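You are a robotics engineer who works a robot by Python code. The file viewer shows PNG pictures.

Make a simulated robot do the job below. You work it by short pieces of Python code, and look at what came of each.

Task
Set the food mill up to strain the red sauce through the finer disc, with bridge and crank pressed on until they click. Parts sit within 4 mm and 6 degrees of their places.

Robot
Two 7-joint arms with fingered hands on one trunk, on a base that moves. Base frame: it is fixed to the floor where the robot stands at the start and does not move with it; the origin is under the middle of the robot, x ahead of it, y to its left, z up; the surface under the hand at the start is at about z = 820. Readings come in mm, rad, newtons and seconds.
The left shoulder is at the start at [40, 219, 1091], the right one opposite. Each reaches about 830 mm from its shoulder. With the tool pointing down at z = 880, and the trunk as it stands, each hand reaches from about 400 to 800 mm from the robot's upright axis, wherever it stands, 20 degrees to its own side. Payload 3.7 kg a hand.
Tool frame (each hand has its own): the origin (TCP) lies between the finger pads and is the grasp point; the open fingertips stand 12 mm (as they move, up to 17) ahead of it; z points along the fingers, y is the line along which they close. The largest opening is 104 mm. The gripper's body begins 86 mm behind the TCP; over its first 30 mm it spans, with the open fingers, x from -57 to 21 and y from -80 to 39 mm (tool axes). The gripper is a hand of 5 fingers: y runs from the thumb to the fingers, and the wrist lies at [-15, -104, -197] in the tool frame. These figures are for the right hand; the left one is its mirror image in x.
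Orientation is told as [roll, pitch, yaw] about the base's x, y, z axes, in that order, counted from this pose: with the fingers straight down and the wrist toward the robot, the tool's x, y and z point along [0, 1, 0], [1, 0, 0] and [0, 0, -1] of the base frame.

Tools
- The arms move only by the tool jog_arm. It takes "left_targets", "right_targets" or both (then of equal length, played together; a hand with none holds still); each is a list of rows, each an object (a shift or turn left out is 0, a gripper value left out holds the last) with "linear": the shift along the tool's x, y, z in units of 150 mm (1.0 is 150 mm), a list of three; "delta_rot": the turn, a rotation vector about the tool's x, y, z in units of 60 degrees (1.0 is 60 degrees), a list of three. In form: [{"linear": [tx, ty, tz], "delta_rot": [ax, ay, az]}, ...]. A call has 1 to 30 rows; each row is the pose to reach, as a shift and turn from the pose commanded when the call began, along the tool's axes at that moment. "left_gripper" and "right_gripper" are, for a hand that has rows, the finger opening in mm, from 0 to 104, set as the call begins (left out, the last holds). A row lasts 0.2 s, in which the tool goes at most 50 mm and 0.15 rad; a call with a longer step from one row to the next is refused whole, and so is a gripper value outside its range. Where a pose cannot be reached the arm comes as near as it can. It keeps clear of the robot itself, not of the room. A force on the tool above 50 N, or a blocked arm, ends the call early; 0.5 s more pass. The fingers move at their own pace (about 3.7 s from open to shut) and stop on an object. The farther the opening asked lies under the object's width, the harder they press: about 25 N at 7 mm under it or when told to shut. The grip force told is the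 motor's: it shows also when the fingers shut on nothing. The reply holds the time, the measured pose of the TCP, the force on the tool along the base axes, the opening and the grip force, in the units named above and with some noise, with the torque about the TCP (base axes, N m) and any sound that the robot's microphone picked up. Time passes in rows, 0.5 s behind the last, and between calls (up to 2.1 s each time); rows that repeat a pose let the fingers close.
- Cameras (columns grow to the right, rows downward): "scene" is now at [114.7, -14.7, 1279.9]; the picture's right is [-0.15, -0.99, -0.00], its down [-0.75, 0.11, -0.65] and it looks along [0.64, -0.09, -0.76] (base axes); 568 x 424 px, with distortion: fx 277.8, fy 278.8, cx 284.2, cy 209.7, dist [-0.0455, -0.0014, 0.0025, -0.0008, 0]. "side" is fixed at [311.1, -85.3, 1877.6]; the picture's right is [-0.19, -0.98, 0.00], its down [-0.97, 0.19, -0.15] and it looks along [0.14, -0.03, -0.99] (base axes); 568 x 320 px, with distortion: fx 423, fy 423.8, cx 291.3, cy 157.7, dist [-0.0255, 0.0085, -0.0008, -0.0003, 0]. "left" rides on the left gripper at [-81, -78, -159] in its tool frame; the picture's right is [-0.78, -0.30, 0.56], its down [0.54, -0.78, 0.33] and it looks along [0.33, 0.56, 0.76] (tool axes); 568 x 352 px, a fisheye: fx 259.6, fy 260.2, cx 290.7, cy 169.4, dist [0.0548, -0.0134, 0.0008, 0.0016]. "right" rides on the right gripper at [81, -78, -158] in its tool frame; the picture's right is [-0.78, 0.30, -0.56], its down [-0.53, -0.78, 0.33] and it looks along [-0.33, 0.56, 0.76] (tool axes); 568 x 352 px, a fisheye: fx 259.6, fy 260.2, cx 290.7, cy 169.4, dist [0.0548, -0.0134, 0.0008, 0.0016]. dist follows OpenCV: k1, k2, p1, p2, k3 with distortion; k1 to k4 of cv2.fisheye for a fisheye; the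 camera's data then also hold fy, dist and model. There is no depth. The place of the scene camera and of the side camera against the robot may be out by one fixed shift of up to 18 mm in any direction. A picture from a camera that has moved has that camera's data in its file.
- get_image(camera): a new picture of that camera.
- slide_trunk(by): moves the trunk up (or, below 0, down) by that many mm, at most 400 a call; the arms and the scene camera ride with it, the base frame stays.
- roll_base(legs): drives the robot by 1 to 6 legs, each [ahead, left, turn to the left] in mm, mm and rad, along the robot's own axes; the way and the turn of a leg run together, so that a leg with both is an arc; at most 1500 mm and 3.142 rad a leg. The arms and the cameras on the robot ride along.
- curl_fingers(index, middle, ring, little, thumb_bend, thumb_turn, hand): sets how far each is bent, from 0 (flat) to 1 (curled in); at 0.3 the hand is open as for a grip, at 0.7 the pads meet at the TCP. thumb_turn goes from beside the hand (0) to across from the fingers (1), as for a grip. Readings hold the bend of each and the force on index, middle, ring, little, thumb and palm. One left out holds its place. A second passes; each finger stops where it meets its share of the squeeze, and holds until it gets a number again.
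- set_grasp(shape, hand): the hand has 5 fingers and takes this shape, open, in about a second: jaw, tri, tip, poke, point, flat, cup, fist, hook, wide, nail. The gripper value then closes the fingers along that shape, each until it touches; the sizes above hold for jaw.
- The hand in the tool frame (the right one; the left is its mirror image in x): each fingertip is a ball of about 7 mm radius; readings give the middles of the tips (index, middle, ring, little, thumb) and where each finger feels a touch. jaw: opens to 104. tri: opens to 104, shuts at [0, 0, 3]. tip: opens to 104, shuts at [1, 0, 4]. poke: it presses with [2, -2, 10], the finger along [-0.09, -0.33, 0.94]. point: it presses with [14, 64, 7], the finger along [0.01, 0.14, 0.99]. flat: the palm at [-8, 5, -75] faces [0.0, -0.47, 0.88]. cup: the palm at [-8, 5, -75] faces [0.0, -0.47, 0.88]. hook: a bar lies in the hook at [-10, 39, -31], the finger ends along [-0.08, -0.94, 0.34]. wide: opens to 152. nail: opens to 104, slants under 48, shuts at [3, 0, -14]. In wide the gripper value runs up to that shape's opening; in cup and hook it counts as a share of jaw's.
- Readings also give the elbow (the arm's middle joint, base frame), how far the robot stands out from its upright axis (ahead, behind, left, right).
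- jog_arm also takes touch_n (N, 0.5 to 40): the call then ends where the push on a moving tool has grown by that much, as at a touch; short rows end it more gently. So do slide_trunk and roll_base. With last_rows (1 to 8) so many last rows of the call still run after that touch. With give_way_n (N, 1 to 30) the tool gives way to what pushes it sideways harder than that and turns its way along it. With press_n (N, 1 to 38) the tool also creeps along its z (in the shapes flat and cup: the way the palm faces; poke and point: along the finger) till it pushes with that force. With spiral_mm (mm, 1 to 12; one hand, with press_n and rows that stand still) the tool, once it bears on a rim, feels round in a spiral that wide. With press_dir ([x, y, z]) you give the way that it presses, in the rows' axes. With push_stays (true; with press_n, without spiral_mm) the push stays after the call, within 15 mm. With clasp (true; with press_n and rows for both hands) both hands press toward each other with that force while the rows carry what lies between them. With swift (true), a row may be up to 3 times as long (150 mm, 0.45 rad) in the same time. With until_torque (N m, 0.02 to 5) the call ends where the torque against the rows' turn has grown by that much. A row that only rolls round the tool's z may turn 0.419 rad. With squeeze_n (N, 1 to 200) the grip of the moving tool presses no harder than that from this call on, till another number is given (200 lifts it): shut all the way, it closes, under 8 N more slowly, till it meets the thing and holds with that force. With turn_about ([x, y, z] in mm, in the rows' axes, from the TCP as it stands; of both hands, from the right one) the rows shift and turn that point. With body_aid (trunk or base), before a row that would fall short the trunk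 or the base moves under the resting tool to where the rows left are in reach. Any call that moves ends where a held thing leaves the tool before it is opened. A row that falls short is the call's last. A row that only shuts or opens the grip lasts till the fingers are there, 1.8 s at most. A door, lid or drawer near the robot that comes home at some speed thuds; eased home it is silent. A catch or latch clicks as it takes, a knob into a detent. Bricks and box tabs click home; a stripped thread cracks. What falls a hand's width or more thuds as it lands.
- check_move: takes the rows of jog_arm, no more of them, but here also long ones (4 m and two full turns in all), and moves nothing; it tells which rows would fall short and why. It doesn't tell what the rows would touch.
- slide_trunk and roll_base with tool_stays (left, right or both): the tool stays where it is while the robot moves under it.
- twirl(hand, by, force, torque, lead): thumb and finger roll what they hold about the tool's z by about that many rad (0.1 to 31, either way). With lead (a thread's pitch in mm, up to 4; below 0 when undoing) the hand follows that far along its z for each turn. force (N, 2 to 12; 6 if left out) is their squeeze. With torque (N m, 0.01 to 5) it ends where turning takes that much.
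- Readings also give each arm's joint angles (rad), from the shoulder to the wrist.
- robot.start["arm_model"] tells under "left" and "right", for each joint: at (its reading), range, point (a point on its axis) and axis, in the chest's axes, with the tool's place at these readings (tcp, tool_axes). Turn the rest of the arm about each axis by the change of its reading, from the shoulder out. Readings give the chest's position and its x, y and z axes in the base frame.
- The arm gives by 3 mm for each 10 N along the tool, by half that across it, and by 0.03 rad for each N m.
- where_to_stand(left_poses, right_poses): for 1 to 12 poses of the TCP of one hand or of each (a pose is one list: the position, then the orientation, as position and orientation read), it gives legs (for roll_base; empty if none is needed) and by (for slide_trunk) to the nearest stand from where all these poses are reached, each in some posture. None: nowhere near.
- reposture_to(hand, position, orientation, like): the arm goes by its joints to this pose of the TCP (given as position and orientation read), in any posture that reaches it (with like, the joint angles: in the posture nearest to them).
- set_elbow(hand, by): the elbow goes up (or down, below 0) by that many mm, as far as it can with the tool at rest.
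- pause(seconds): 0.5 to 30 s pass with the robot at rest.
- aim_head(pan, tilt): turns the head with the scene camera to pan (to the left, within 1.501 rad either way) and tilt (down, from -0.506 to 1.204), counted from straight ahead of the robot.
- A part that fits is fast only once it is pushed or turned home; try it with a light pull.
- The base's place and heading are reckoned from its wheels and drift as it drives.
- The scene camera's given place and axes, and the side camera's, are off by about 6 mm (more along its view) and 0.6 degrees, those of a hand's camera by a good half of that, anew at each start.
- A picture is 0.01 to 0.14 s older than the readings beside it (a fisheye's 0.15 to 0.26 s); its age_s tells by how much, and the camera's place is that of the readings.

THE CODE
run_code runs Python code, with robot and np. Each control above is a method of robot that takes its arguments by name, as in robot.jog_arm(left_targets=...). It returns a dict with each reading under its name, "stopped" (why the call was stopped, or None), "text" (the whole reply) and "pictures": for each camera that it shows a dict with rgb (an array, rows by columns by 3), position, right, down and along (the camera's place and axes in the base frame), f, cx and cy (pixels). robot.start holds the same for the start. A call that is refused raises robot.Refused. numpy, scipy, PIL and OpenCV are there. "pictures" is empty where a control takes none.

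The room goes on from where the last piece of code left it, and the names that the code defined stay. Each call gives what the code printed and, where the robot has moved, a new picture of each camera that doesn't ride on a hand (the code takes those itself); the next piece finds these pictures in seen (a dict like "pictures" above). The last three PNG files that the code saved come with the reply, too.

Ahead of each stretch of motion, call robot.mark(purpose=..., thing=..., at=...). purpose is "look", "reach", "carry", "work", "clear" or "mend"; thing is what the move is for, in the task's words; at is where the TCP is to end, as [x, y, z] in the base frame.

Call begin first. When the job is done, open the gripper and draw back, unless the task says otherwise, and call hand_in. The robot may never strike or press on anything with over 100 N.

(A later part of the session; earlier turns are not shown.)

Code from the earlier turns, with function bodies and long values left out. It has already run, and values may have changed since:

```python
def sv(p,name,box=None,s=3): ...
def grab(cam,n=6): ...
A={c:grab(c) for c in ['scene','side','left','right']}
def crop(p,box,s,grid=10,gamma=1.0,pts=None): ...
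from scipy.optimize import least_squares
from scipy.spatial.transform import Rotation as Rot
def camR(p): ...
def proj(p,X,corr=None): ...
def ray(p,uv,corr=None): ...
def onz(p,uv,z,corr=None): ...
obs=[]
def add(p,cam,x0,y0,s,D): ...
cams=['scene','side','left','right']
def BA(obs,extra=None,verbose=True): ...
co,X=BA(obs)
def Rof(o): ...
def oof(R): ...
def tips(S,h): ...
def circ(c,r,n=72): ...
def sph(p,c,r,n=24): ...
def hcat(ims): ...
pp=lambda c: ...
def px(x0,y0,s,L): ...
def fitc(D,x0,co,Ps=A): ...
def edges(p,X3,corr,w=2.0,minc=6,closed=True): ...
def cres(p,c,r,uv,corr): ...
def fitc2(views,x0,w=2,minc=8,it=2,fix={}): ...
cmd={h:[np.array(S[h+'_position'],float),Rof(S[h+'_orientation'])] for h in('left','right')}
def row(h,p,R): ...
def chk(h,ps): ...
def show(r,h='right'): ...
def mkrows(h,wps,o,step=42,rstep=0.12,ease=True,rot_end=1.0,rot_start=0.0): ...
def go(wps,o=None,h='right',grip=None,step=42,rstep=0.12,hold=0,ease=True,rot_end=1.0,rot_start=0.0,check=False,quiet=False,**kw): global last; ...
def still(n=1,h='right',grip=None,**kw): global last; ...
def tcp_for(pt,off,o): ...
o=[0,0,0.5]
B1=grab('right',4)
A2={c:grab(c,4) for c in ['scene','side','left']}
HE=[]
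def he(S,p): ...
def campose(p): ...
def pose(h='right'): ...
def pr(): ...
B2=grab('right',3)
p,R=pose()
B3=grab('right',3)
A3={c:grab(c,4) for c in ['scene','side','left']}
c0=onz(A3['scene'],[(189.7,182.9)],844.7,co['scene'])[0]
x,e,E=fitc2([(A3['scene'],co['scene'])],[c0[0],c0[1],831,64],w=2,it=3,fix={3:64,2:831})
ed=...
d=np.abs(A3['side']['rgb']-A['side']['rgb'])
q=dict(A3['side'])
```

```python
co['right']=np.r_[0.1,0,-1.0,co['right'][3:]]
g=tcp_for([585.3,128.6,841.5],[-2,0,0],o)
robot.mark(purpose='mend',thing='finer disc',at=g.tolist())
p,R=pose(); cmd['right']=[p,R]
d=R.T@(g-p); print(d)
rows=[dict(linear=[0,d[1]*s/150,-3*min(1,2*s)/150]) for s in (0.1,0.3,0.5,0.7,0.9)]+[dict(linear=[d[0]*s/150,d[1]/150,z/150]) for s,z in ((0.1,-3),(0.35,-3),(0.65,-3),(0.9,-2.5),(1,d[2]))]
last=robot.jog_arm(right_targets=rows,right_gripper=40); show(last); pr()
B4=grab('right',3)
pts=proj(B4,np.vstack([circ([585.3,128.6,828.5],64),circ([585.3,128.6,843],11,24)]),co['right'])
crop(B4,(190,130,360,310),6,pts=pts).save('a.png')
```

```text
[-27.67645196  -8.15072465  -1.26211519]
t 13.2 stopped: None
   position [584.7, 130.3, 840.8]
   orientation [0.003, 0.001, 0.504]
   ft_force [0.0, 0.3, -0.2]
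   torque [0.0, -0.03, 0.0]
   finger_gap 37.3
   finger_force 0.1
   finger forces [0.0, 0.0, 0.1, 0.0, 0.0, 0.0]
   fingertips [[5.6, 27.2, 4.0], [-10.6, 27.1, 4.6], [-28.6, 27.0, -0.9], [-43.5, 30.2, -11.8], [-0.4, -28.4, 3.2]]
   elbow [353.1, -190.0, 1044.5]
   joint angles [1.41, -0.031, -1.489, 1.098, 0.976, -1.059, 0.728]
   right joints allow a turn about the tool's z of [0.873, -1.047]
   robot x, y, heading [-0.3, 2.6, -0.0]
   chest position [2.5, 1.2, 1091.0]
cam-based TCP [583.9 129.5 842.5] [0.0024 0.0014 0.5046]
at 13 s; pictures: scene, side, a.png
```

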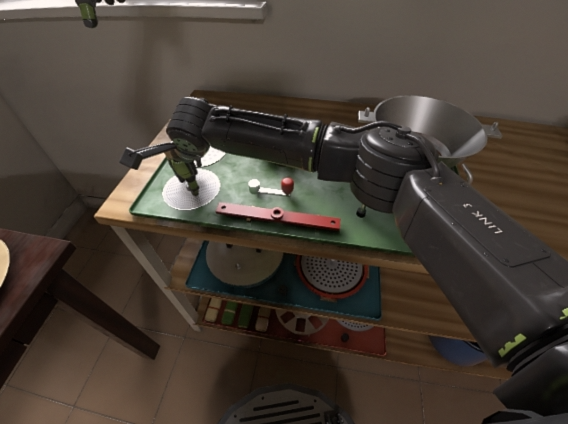

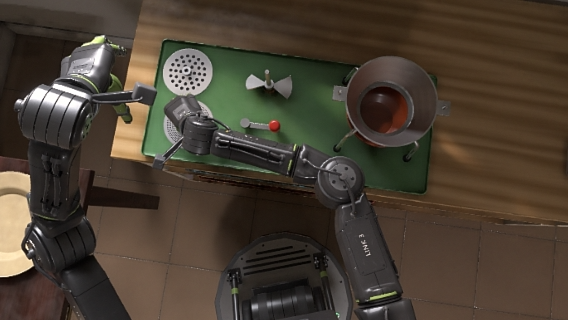

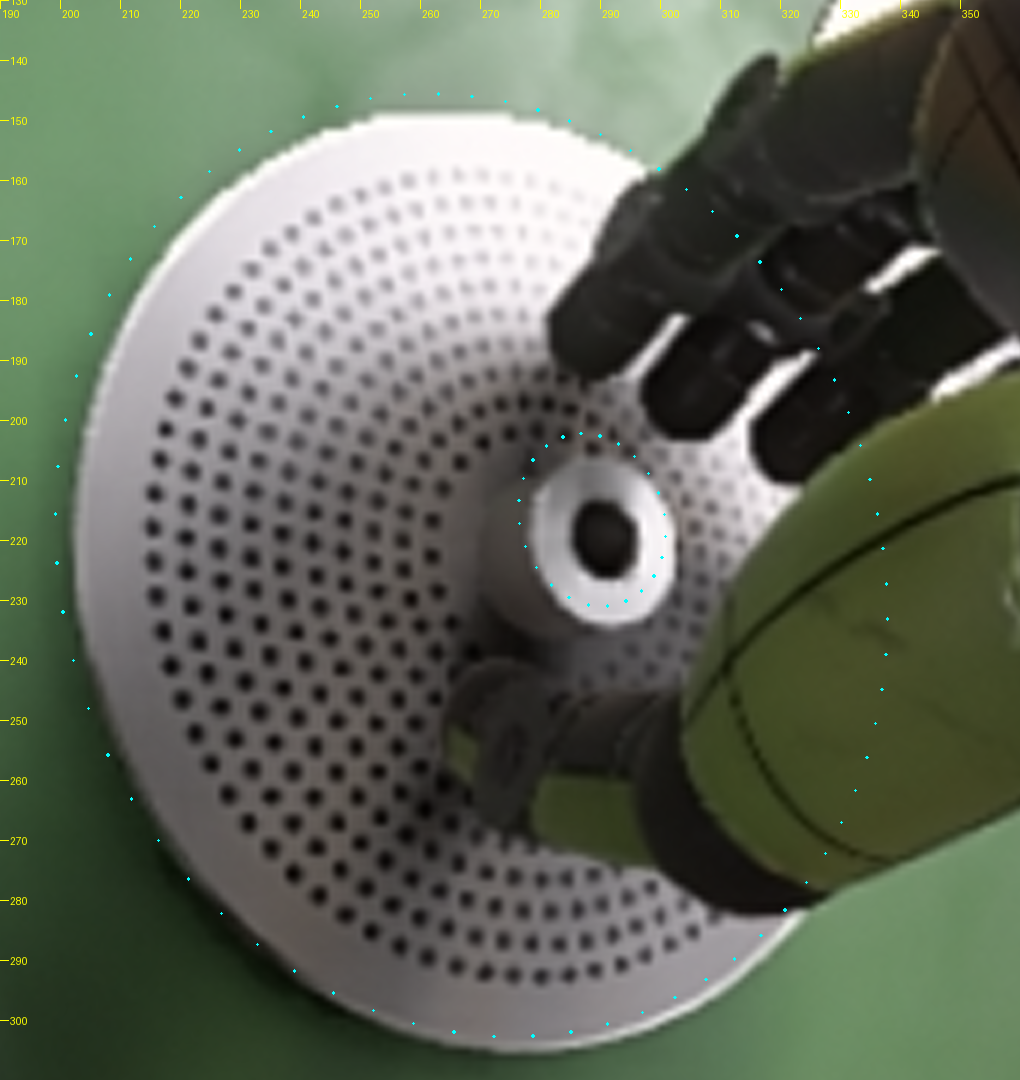

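```python
def toolcam(p):
    q=dict(p); M=Rot.from_matrix([h[1] for h in HE]).mean().as_matrix()
    q['position']=np.array([81,-78,-158.3]); q['right'],q['down'],q['along']=M; return q
T4=toolcam(B4)
hub=onz(T4,px(190,130,6,[(604,540)]),-1.5,co['right'])[0]; print(hub)
x,e,E=fitc2([(T4,co['right'])],[hub[0],hub[1],13,64],w=3,it=3,fix={3:64}); print(x.round(1),e)
dx=np.clip(hub[0]+2,-4,4); dy=np.clip(hub[1],-3,3)
robot.mark(purpose='reach',thing='finer disc',at=g.tolist())
last=robot.jog_arm(right_targets=[dict(linear=[dx/150,dy/150,0.5/150])]*6,right_gripper=8,squeeze_n=18); show(last); pr()
B5=grab('right',3);T5=toolcam(B5)
x,e,E=fitc2([(T5,co['right'])],[-2,0,13,64],w=4,it=3,fix={3:64}); print(x.round(1),e)
crop(B5,(190,130,360,310),6,pts=proj(T5,circ(x[:3],64),co['right'])).save('a.png')
```

```text
[-3.01212683 -1.19240229 -1.5       ]
[-4.4  0.3 14.3 64. ] 0.17879176820024104
t 14.7 stopped: None
   position [583.4, 130.1, 841.2]
   orientation [0.001, -0.001, 0.506]
   ft_force [-0.6, -0.2, -0.4]
   torque [0.04, 0.0, 0.02]
   finger_gap 16.6
   finger_force 13.0
   finger forces [6.5, 3.8, 0.0, 0.0, 8.4, 0.1]
   fingertips [[6.8, 14.2, 3.6], [-10.6, 16.2, 3.2], [-28.0, 10.4, -0.3], [-43.1, 12.0, -12.4], [-0.1, -13.3, 1.7]]
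   elbow [353.2, -192.4, 1043.0]
   joint angles [1.41, -0.024, -1.491, 1.108, 0.974, -1.061, 0.73]
   right_mean force [-0.17, -0.35, 0.1]
   right_touch [[3.5, 9.7, 4.9], [-9.3, 10.7, 2.8], None, None, [-2.5, -7.6, 2.4]]
   right joints allow a turn about the tool's z of [0.873, -1.047]
   robot x, y, heading [-0.3, 2.6, -0.0]
   chest position [2.5, 1.2, 1091.0]
cam-based TCP [583.3 129.5 842. ] [-0.0002  0.0004  0.5047]
[-3.4  2.3 12.5 64. ] 0.21635124542449108
at 15 s; pictures: scene, side, a.png
```

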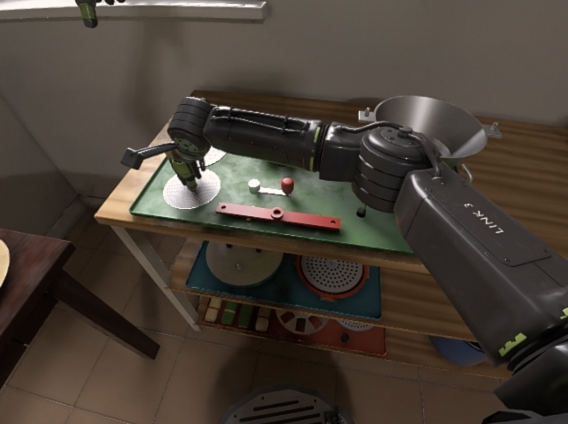

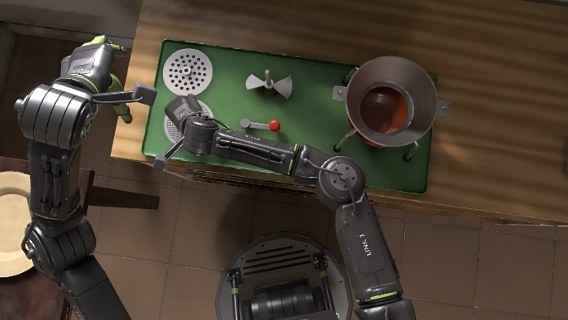

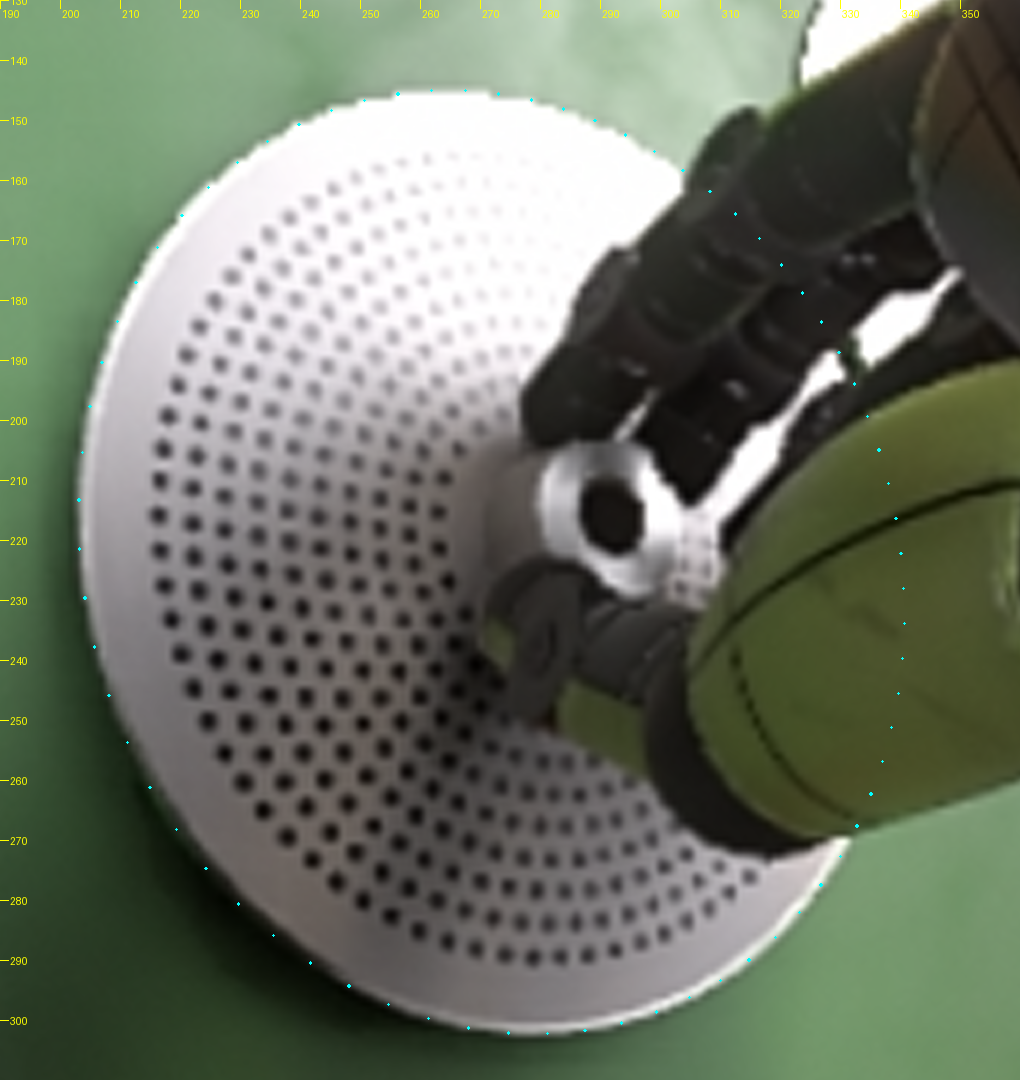

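```python
om=[0,0,0.0]; MC=np.array([510,-340.])
gt=tcp_for([MC[0],MC[1],941],[-3,2,0],om)
robot.mark(purpose='carry',thing='finer disc',at=gt.tolist())
p,R=pose()
go([p+[0,-2,35],[545,20,955],[522,-100,1043],[512,-220,1062],[gt[0],gt[1]+12,1050],[gt[0],gt[1],1020]],om,check=True,rot_start=0.05,rot_end=0.92); pr()
B6=grab('right',4);T6=toolcam(B6); S6=last
crop(B6,(130,60,440,352),4,grid=20,pts=np.vstack([proj(T6,circ(x[:3],64),co['right']),proj(B6,circ([509.7,-340,1002],99.7),co['right'])])).save('a.png')
```

```text
16 every row is in reach
right fingertips at the last pose, as now bent (base frame): [[522.0, -331.0, 1015.0], [524.0, -348.0, 1016.0], [519.0, -365.0, 1019.0], [520.0, -380.0, 1031.0], [495.0, -337.0, 1017.0]]
t 19.0 stopped: None
   position [506.1, -336.4, 1018.7]
   orientation [-0.003, 0.001, 0.001]
   ft_force [0.1, 0.4, -1.7]
   torque [-0.02, -0.05, 0.01]
   finger_gap 14.9
   finger_force 17.9
   finger forces [8.3, 6.3, 0.0, 0.0, 13.7, 0.1]
   fingertips [[6.8, 14.2, 3.6], [-11.0, 14.8, 4.4], [-28.2, 10.0, -0.5], [-42.8, 11.3, -12.0], [-0.1, -13.3, 1.7]]
   elbow [175.2, -502.3, 1107.9]
   joint angles [1.628, 1.182, -1.223, 1.836, 1.307, -1.435, 0.63]
   right_touch [[3.6, 9.8, 4.5], [-10.4, 10.6, 3.1], None, None, [-2.1, -8.3, 1.6]]
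   right joints allow a turn about the tool's z of [2.443, -1.92]
   robot x, y, heading [-0.3, 2.6, -0.0]
   chest position [3.2, -1.9, 1091.6]
cam-based TCP [ 507.5 -336.2 1019.7] [-0.004  -0.0003  0.0018]
at 19 s; pictures: scene, side, a.png
```

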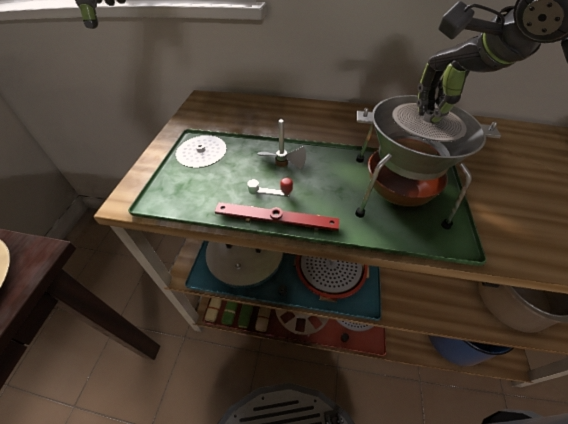

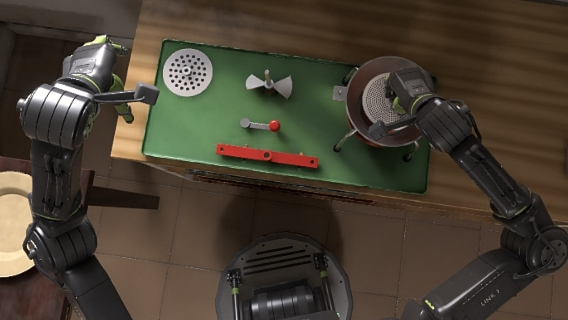

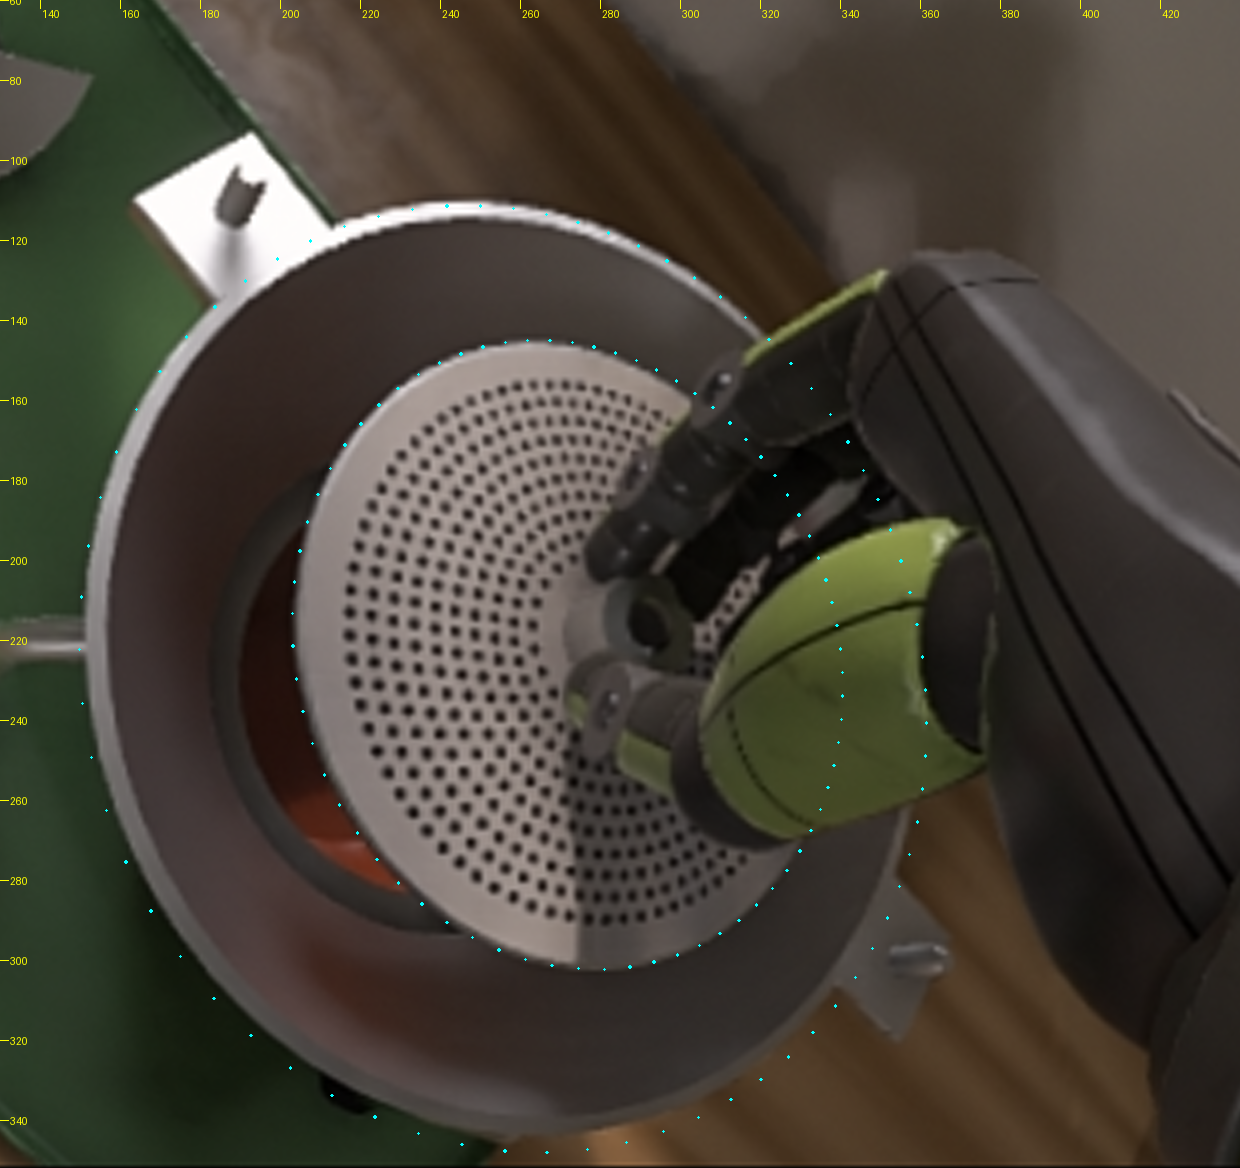

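```python
hcat([crop(B6,(155,85,220,145),12,gamma=1),crop(B6,(325,270,380,330),12,gamma=.6)]).save('a.png')
crop(B6,(0,0,284,352),4,grid=20,gamma=.7).save('b.png')
rim6=px(130,60,4,[(470,199),(600,222),(720,295),(110,470),(86,600),(100,740),(160,890),(260,1020),(400,1110),(540,1134),(700,1100),(800,1030),(893,880),(170,350)])
for r0 in (98,99,100):
    s=least_squares(lambda x:cres(B6,x[:3],r0,rim6,co['right']),[510,-340,1000]); x_,e,E=fitc2([(B6,co['right'])],np.r_[s.x,r0],w=1.5,minc=4,fix={3:r0}); print(s.x.round(1),np.std(s.fun),x_.round(1),e)
```

```text
[ 511.5 -338.1 1003.5] 0.4944089214493892 [ 511.2 -338.1 1002.7   98. ] 0.1199552479340012
[ 512.4 -339.  1001.7] 0.4944089222128536 [ 512.  -339.  1000.9   99. ] 0.11995523889187754
[ 513.2 -339.9  999.9] 0.4944089230190305 [ 512.8 -339.8  999.1  100. ] 0.11995523004111086
at 19 s; pictures: a.png, b.png
```

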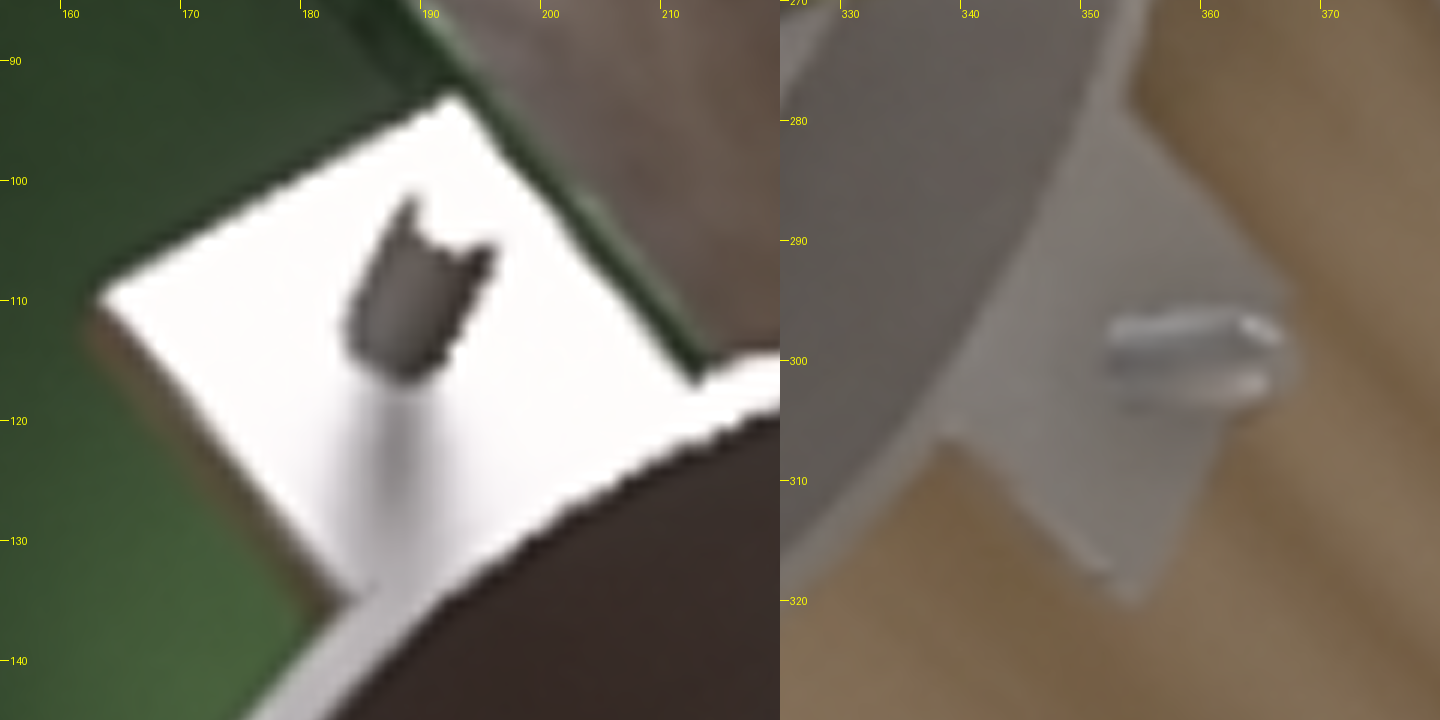

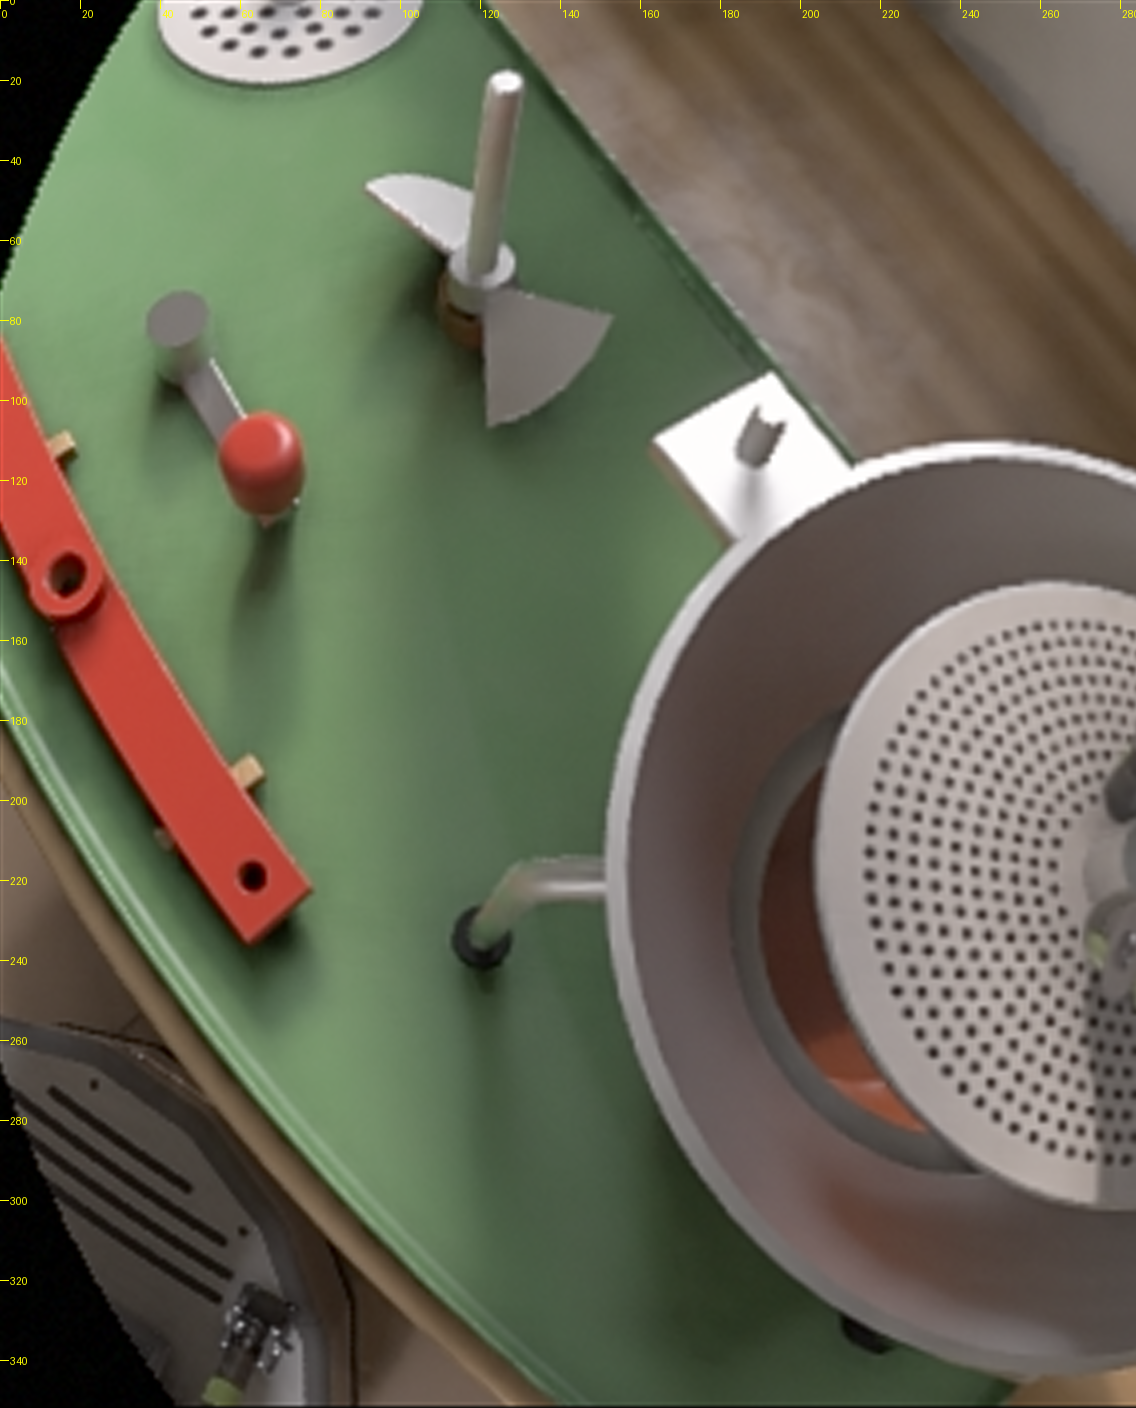

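```python
add(B6,'right',155,85,12,dict(efl=(453,91),enl=(96,298),pLb=(397,335)))
add(B6,'right',325-65,270,12,dict(pRb=(1138,363),enr=(1138,607)))
add(B6,'right',0,0,4,dict(shaft=(506,82),chub=(178,320),bC=(66,572),bR=(253,877),bfr=(313,889),bnr=(249,944),phub=(483,264),Rf=(614,317),Rn=(489,428),Ln=(363,187),fnl=(482,938)))
add(A['side'],'side',320,45,9,dict(enr=(1163,637)))
add(B1,'right',180,155,8,dict(fine=(674,584)))
cobs=[]
for n,v,x0 in [('cfine',cams,[580.1,157.7,831,63.7]),('rim',['scene','side','right'],[509.7,-340,1002.3,99.7]),('hole',['scene','side','right'],[509.4,-340.4,927.2,55.6])]:
    for c in v:
        cr=co[c] if c!='right' else np.r_[0.1,0,-4.3,co[c][3:]]
        src=A2['side'] if (c=='side' and n!='cfine') else A[c]
        e_,_=edges(src,circ(x0[:3],x0[3],60),cr,1.2,8); cobs.append((A[c],c,n,e_))
cobs.append((B1,'right','cfine',edges(B1,circ([579.9,157.1,829],64,60),None,1.2,8)[0]))
cobs.append((B6,'right','rim',edges(B6,circ([512,-339,1000.9],99,60),co['right'],1.2,4)[0]))
cobs.append((B6,'right','hole',px(0,0,4,[(820,770),(780,835),(760,930),(775,1020),(830,1092),(910,1130)])))
def BA2(obs,cobs,X0,C0,extra=None,verbose=True):
    names=sorted({o[2] for o in obs}); cn=sorted({o[2] for o in cobs})
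    pics=[];
    for o_ in obs+cobs:
        if not any(o_[0] is q for q,_ in pics): pics.append((o_[0],o_[1]))
    pid=lambda p:[i for i,(q,_) in enumerate(pics) if q is p][0]
    Xi=[]
    for n in names:
        if n in X0: Xi.append(X0[n]); continue
        Aa=np.zeros((3,3));b=np.zeros(3)
        for p,c,k,uv in obs:
            if k==n: C,d=ray(p,uv,co[c]); M=np.eye(3)-np.outer(d[0],d[0]); Aa+=M;b+=M@C
        Xi.append(np.linalg.lstsq(Aa,b,rcond=None)[0])
    sig={'scene':[9,9,11,.008,.008,.008],'side':[9,9,11,.008,.008,.008],'left':[1.5,1.5,3,.004,.004,.004],'right':[1.5,1.5,3,.004,.004,.004]}
    grp=[([k for p,c,k,uv in obs if p is q],np.array([uv for p,c,k,uv in obs if p is q])) for q,_ in pics]
    cid=[pid(o_[0]) for o_ in cobs]
    n0=24+6*len(pics); n1=n0+3*len(names)
    def unpack(x):
        co={c:x[6*i:6*i+6] for i,c in enumerate(cams)}; dp=x[24:n0].reshape(-1,6)
        return co,dp,{n:x[n0+3*i:n0+3+3*i] for i,n in enumerate(names)},{n:x[n1+4*i:n1+4+4*i] for i,n in enumerate(cn)}
    def f(x):
        co,dp,X,Cc=unpack(x); r=[]
        for i,(q,c) in enumerate(pics):
            if grp[i][0]: r.append(((proj(q,[X[k] for k in grp[i][0]],co[c]+dp[i])-grp[i][1])/0.35).ravel())
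            r.append(dp[i]/[.7,.7,.7,.0015,.0015,.0015])
        for i,(p,c,n,e) in zip(cid,cobs): r.append(cres(p,Cc[n][:3],Cc[n][3],e,co[c]+dp[i])/1.0)
        for c in cams: r.append(co[c]/sig[c])
        if extra: r.append(np.array(extra(co,X,Cc)))
        return np.concatenate(r)
    x0=np.r_[np.concatenate([co[c] for c in cams]),np.zeros(6*len(pics)),np.ravel(Xi),np.concatenate([C0[n] for n in cn])]
    s=least_squares(f,x0,x_scale='jac',loss='soft_l1',f_scale=1.5,max_nfev=25)
    co_,dp,X,Cc=unpack(s.x)
    if verbose:
        for c in cams: print(c,co_[c][:3].round(1),np.degrees(co_[c][3:]).round(2))
        print([(c,dp[i][:3].round(1)) for i,(q,c) in enumerate(pics)])
        for n in names: print(n,X[n].round(1),[round(float(np.linalg.norm(proj(p,X[k],co_[c]+dp[pid(p)])[0]-uv)),1) for p,c,k,uv in obs if k==n])
        for n in cn: print(n,Cc[n].round(1))
    return co_,X,Cc
def extra(co,X,C):
    nb=np.linalg.norm
    return [(C['cfine'][2]-828.7)/0.7,(X['pLb'][2]-X['pRb'][2])/.3,(X['bL'][2]-X['bR'][2])/.3,(nb(X['bL']-X['bR'])-nb(X['pLb']-X['pRb']))/.3,
      *(((X['pLb']+X['pRb'])[:2]/2-C['rim'][:2])/.3),*((C['hole'][:2]-C['rim'][:2])/.4),*((C['cfine'][:2]-X['fine'][:2])/.2),(X['efl'][2]-X['pLb'][2])/.3,(X['enl'][2]-X['pLb'][2])/.3,(X['enr'][2]-X['pLb'][2])/.3,
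      *((X['pLt']-X['pLb'])[:2]/.3),*((X['pRt']-X['pRb'])[:2]/.3),(X['pLt'][2]-X['pRt'][2])/.3]
C0=dict(cfine=[580.1,157.7,831,63.7],rim=[509.7,-340,1002.3,99.7],hole=[509.4,-340.4,927.2,55.6])
co,X,Cc=BA2(obs,cobs,X,C0,extra)
T6=toolcam(B6)
x,e,E=fitc2([(T6,co['right'])],[-3,2,13,64],w=4,it=3,fix={3:Cc['cfine'][3]}); print('disc in tool',x.round(1),e)
x_,e,E=fitc2([(B6,co['right'])],Cc['rim'],w=2,minc=4,fix={3:Cc['rim'][3]}); p,R=campose(B6); print(x_.round(1),'rim in tool',(x_[:3]-p)@R)
```

```text
scene [4.9 1.2 4.6] [ 0.3   0.22 -0.37]
side [-0.2  3.6  1.8] [0.4  0.05 0.6 ]
left [ 0.9 -0.3  6.9] [0.06 0.03 0.24]
right [ 0.2  0.1 -0.2] [-0.18  0.11 -0.04]
[('scene', array([0., 0., 0.])), ('right', array([-0.5, -0.3,  0.1])), ('left', array([ 0.2, -0.1,  0.2])), ('side', array([-0.,  0.,  0.])), ('right', array([ 0.8,  0.6, -0.7])), ('right', array([-0.1, -0.2,  0.6]))]
Lf [683.5 -50.8 835.5] [0.1, 0.1]
Ln [635.6 -34.2 864. ] [0.3, 0.1, 0.2, 0.2]
Rf [ 652.2 -144.8  863. ] [0.2, 0.2, 0.1, 0.7, 0.2]
Rn [ 602.9 -128.5  832.4] [0.3, 0.2, 0.2, 0.1, 0.1]
bC [468.9 -52.3 849.5] [0.3, 0.1, 0.1, 0.0, 0.3]
bL [504.5  54.  841.2] [0.1, 0.2, 0.0, 0.2]
bR [ 432.7 -159.4  841.1] [0.1, 0.2, 0.1, 0.2]
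bfl [520.7  63.4 841.4] [0.1, 0.2, 0.1, 0.2]
bfr [ 440.2 -176.7  839.2] [0.0, 0.2, 0.1, 0.1]
bnl [496.   70.9 840.6] [0.2, 0.1, 0.1, 0.0]
bnr [ 415.5 -168.8  840. ] [0.6, 0.6, 0.4, 0.2]
chub [558.5 -13.7 847.7] [0.1, 0.2, 0.2, 0.3, 0.2]
coarse [720.3 110.7 844.5] [0.2, 0.2, 0.1, 0.1]
efl [ 567.8 -225.4  998.5] [0.2, 0.5, 0.1, 0.2]
enl [ 537.4 -215.6  998.4] [1.0, 0.2, 0.4, 0.1]
enr [ 457.  -453.8  998.4] [0.3, 0.5]
ffl [ 623.8 -284.3  829.3] [0.1, 0.1]
fine [580.3 158.  842.2] [0.1, 0.1, 0.2, 0.1, 0.2]
fnl [ 456.1 -227.8  829.6] [0.1, 0.3, 0.2, 0.3]
fnr [ 400.2 -394.5  829.3] [0.2, 0.3, 0.2]
pLb [ 548.5 -233.3  998.5] [0.4, 0.1, 0.1, 0.4]
pLt [ 548.6 -233.4 1012.9] [0.3, 0.2]
pRb [ 475.8 -446.3  998.8] [0.8, 1.1, 0.2]
pRt [ 475.9 -446.  1012.7] [0.2, 1.1]
phub [643.6 -89.2 855.3] [0.2, 0.0, 0.3, 0.1, 0.1]
shaft [643.7 -89.4 942.7] [0.1, 0.0, 0.2, 0.1, 0.1]
cfine [580.3 158.1 828.9  63.8]
hole [ 512.  -340.   923.4   55.7]
rim [ 512.2 -340.   998.4  100. ]
disc in tool [-3.3  3.8 14.3 63.8] 0.41063785349138526
[ 513.2 -339.4  998.1  100. ] rim in tool [-3.14056367  5.71609073 21.60501214]
at 19 s; pictures: none, as the robot has not moved
```

```python
p,R=pose(); t=p+np.array([2.2,-0.2,0])
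robot.mark(purpose='carry',thing='finer disc',at=[t[0],t[1],940])
go([[t[0],t[1],1000],[t[0],t[1],954]],om,step=20,quiet=True); print(last['stopped'],last['right_ft_force'],last['right_position'])
if last['stopped'] is None and np.linalg.norm(last['right_ft_force'])<4:
    p,R=pose(); go([[p[0],p[1],934]],None,step=2.5,ease=False,touch_n=3); pr()
B7=grab('right',4);T7=toolcam(B7)
crop(B7,(130,60,440,352),4,grid=20,gamma=.7,pts=np.vstack([proj(B7,circ([512.3,-340,926.5],64),co['right']),proj(B7,circ(Cc['rim'][:3],100),co['right'])])).save('a.png')
```

```text
None [-0.9, 0.2, -1.1] [509.6, -337.3, 954.5]
t 22.7 stopped: stopped in row 8 (right hand): the force on the tool changed by as much as was asked; the commanded pose now lies on the row's line, as far along as the tool got
   position [510.8, -337.9, 940.9]
   orientation [0.005, 0.0, 0.001]
   ft_force [0.1, 0.1, -1.3]
   torque [0.0, -0.06, 0.0]
   finger_gap 13.1
   finger_force 17.6
   finger forces [8.6, 7.1, 0.1, 0.1, 14.1, 0.1]
   fingertips [[6.2, 13.5, 3.3], [-11.0, 13.9, 3.4], [-28.2, 10.0, -0.5], [-42.8, 11.3, -12.0], [-0.2, -13.6, 2.1]]
   elbow [160.6, -513.2, 1083.1]
   joint angles [1.454, 1.23, -1.272, 1.892, 1.196, -1.244, 0.686]
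   right_touch [[4.0, 8.9, 3.6], [-8.9, 10.1, 2.5], None, None, [-0.9, -9.1, 1.6]]
   right joints allow a turn about the tool's z of [2.793, -2.967]
   robot x, y, heading [-0.3, 2.6, -0.0]
   chest position [3.2, -1.9, 1091.6]
   stopped in row 8 (right hand) the force on the tool changed by as much as was asked; the commanded pose now lies on the row's line, as far along as the tool got
cam-based TCP [ 511.1 -336.5  942.5] [0.0055 0.0006 0.0032]
at 23 s; pictures: scene, side, a.png
```

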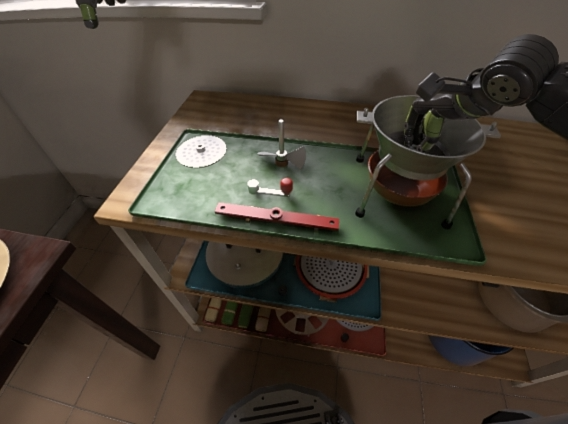

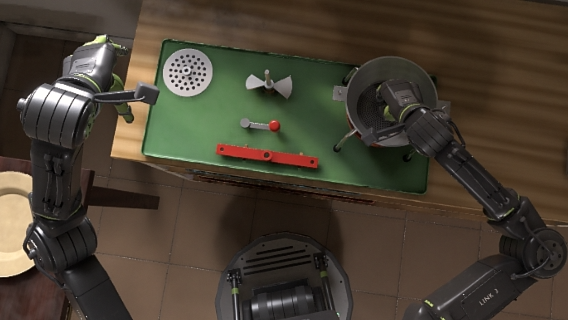

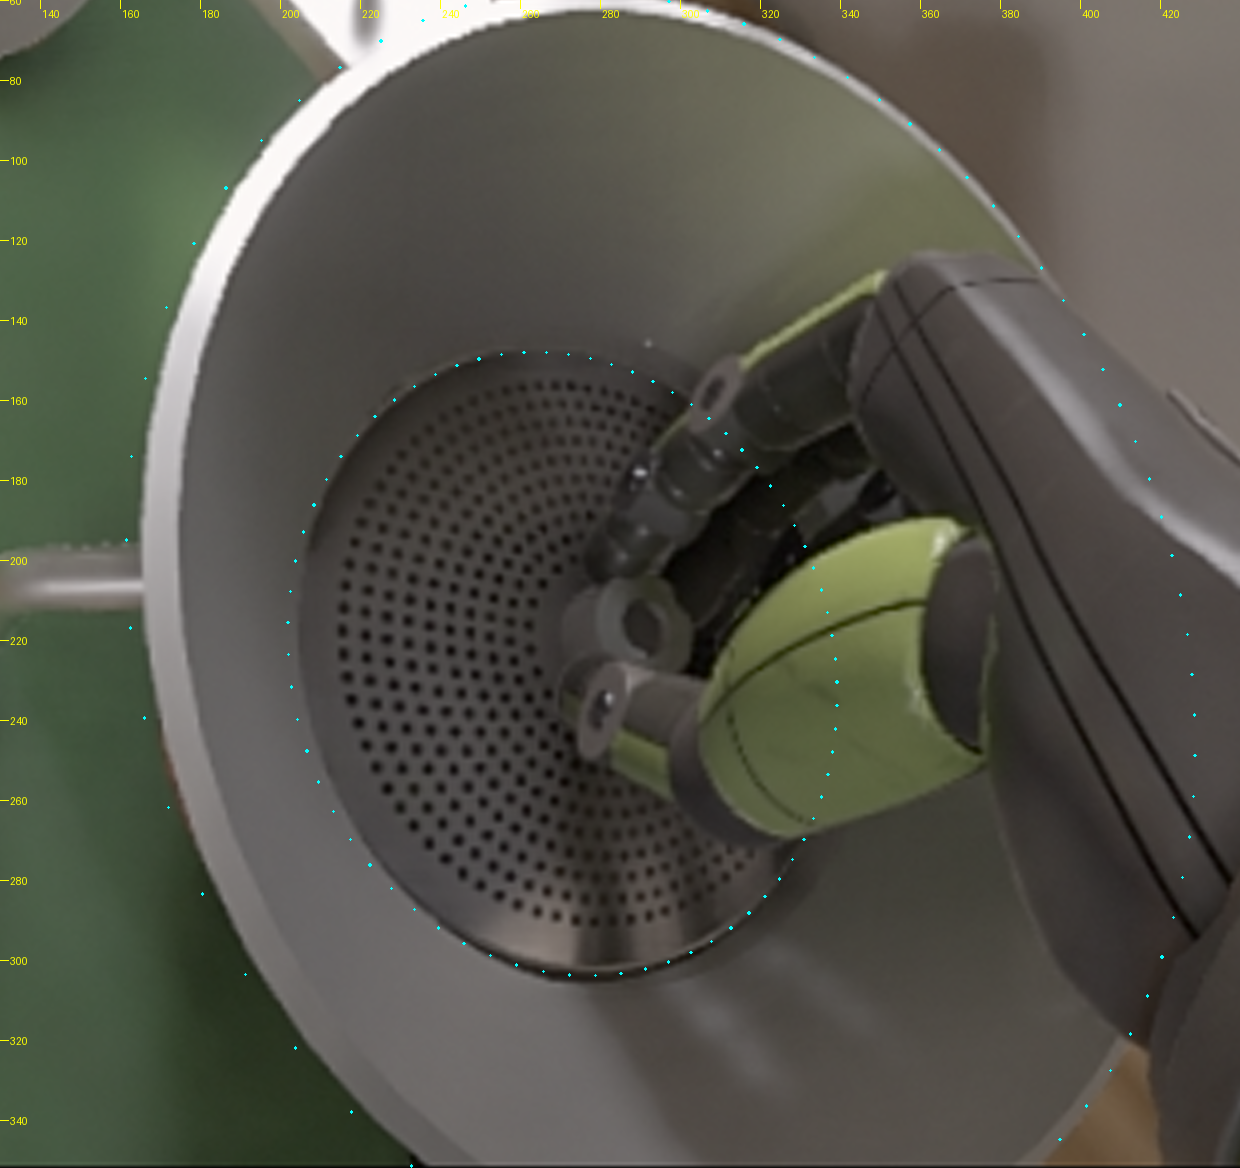

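```python
robot.mark(purpose='work',thing='finer disc',at=[511,-337,940])
still(4,press_n=5); pr()
B8=grab('right',4);T8=toolcam(B8)
crop(B8,(190,130,360,320),6,gamma=.7).save('a.png')
```

```text
t 23.6 stopped: None
   position [510.9, -338.0, 940.4]
   orientation [0.006, -0.003, 0.002]
   ft_force [-1.2, 0.4, 4.2]
   torque [-0.03, 0.02, 0.02]
   finger_gap 13.2
   finger_force 17.8
   finger forces [8.6, 7.0, 0.1, 0.0, 15.1, 0.0]
   fingertips [[6.2, 13.5, 3.3], [-11.0, 13.9, 3.4], [-28.2, 10.0, -0.5], [-42.8, 11.3, -12.0], [-0.2, -13.6, 2.1]]
   elbow [160.6, -513.2, 1083.1]
   joint angles [1.45, 1.23, -1.272, 1.892, 1.192, -1.241, 0.686]
   right_mean force [-0.62, 0.0, 3.0]
   right_touch [[4.1, 8.8, 4.1], [-8.9, 9.9, 2.4], None, None, [-0.7, -8.7, 1.9]]
   right joints allow a turn about the tool's z of [2.793, -2.967]
   robot x, y, heading [-0.3, 2.6, -0.0]
   chest position [1.2, -1.6, 1092.6]
cam-based TCP [ 509.4 -337.6  941.8] [ 0.005  -0.0018  0.0016]
at 24 s; pictures: scene, side, a.png
```

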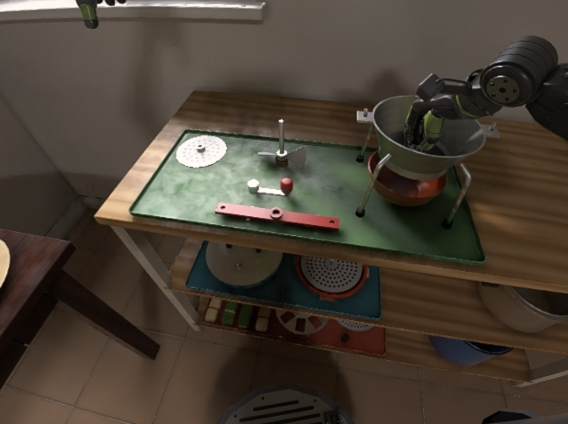

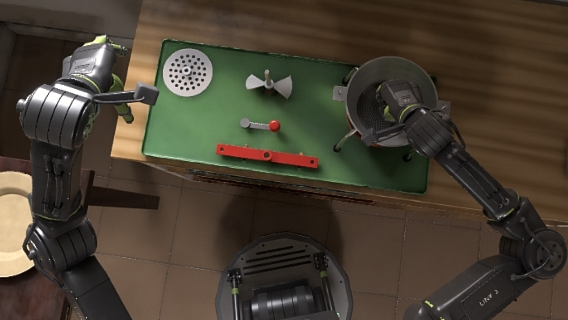

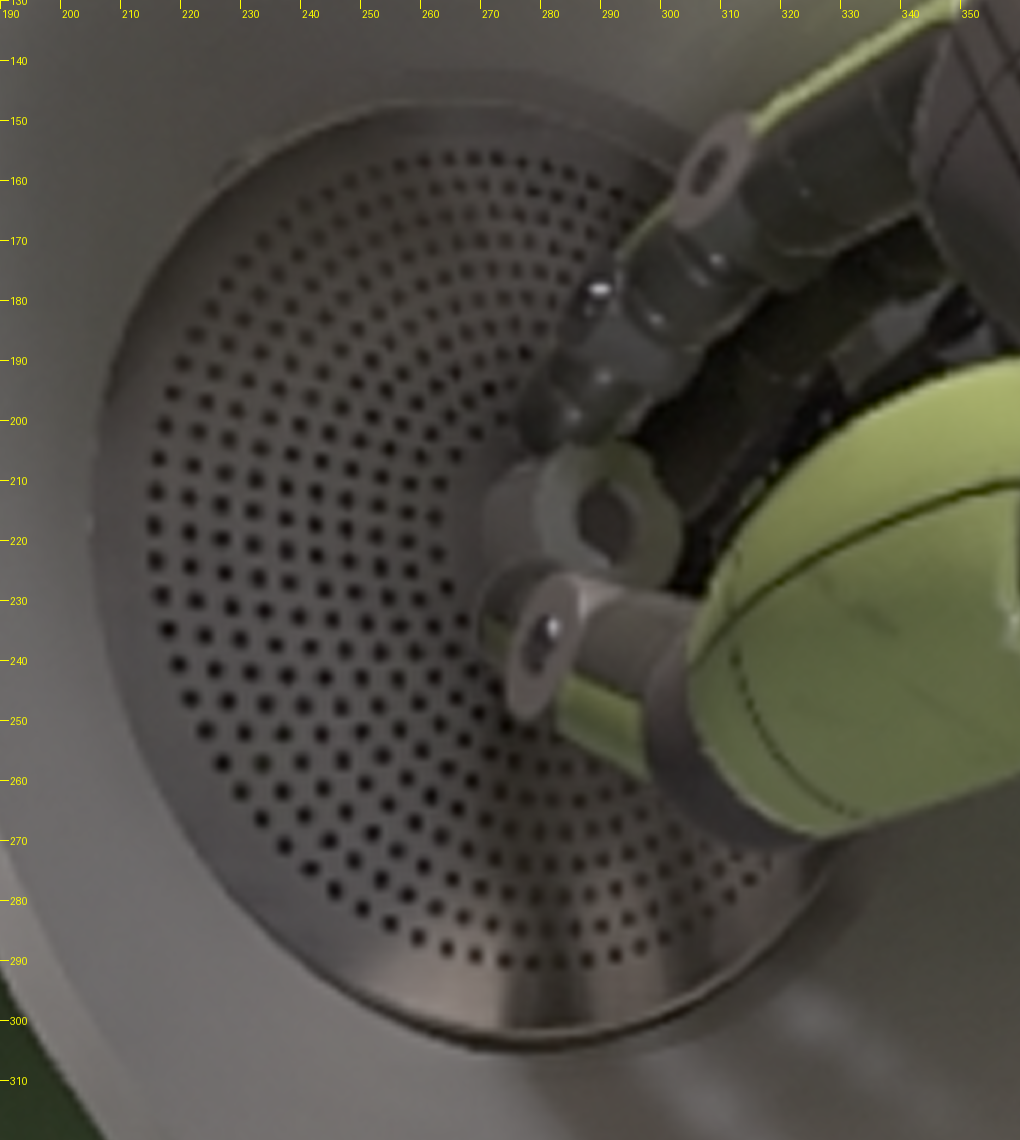

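```python
robot.mark(purpose='clear',thing='finer disc',at=[510,-338,965])
last=robot.jog_arm(right_targets=[dict(linear=[0,0,-z/150]) for z in (0.5,1,2,6,14,24)],right_gripper=36); show(last)
B9=grab('right',4); pr()
op=[0,0,0.4]; g=tcp_for([643.7,-89.4,905],[-2.5,1,0],op)
robot.mark(purpose='reach',thing='paddle of the food mill',at=g.tolist())
go([[511,-336,1010],[525,-310,1042],[575,-210,1047],[622,-128,1025],[g[0],g[1],972]],op,check=True,rot_start=0.1); pr()
B10=grab('right',4)
crop(B9,(130,60,440,352),4,grid=20,gamma=.7,pts=np.vstack([proj(B9,circ([512.3,-340,927.5],64),co['right']),proj(B9,circ([512.3,-340,941],11,24),co['right'])])).save('a.png')
crop(B10,(130,100,440,352),4.5,grid=20,gamma=.7,pts=proj(B10,np.vstack([circ(X['shaft'],5,12),circ(X['phub'],11,24)]),co['right'])).save('b.png')
```

```text
t 26.9 stopped: None
   position [511.0, -337.2, 961.2]
   orientation [0.006, 0.0, 0.001]
   ft_force [-0.7, -0.9, -0.7]
   torque [0.02, 0.02, 0.03]
   finger_gap 35.2
   finger_force 0.1
   finger forces [0.0, 0.1, 0.0, 0.1, 0.0, 0.0]
   fingertips [[7.1, 24.5, 3.9], [-11.8, 25.1, 3.8], [-28.1, 26.0, 0.5], [-42.8, 28.5, -11.9], [0.3, -25.4, 3.3]]
   elbow [167.4, -510.8, 1084.9]
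   joint angles [1.485, 1.218, -1.243, 1.878, 1.227, -1.297, 0.665]
   right joints allow a turn about the tool's z of [2.793, -2.269]
   robot x, y, heading [-0.3, 2.6, -0.0]
   chest position [2.1, -0.9, 1092.1]
cam-based TCP [ 511.5 -337.2  962.6] [0.0053 0.0003 0.0016]
11 every row is in reach
right fingertips at the last pose, as now bent (base frame): [[662.0, -72.0, 966.0], [669.0, -89.0, 966.0], [675.0, -105.0, 970.0], [684.0, -117.0, 982.0], [618.0, -98.0, 967.0]]
t 30.0 stopped: None
   position [642.4, -87.8, 970.6]
   orientation [-0.007, 0.002, 0.393]
   ft_force [-0.6, -0.1, -0.5]
   torque [-0.01, 0.0, -0.02]
   finger_gap 35.2
   finger_force 0.1
   finger forces [0.1, 0.1, 0.1, 0.1, 0.0, 0.0]
   fingertips [[7.1, 24.5, 3.9], [-11.8, 25.1, 3.8], [-28.1, 26.0, 0.5], [-42.8, 28.5, -11.9], [0.3, -25.4, 3.3]]
   elbow [336.5, -333.2, 1094.1]
   joint angles [1.56, 0.422, -1.286, 1.244, 1.206, -1.241, 0.422]
   right joints allow a turn about the tool's z of [1.571, -1.047]
   robot x, y, heading [-0.3, 2.6, -0.0]
   chest position [3.2, 0.7, 1092.3]
cam-based TCP [641.7 -87.6 971.2] [-0.0022  0.0029  0.393 ]
at 30 s; pictures: scene, side, a.png, b.png
```

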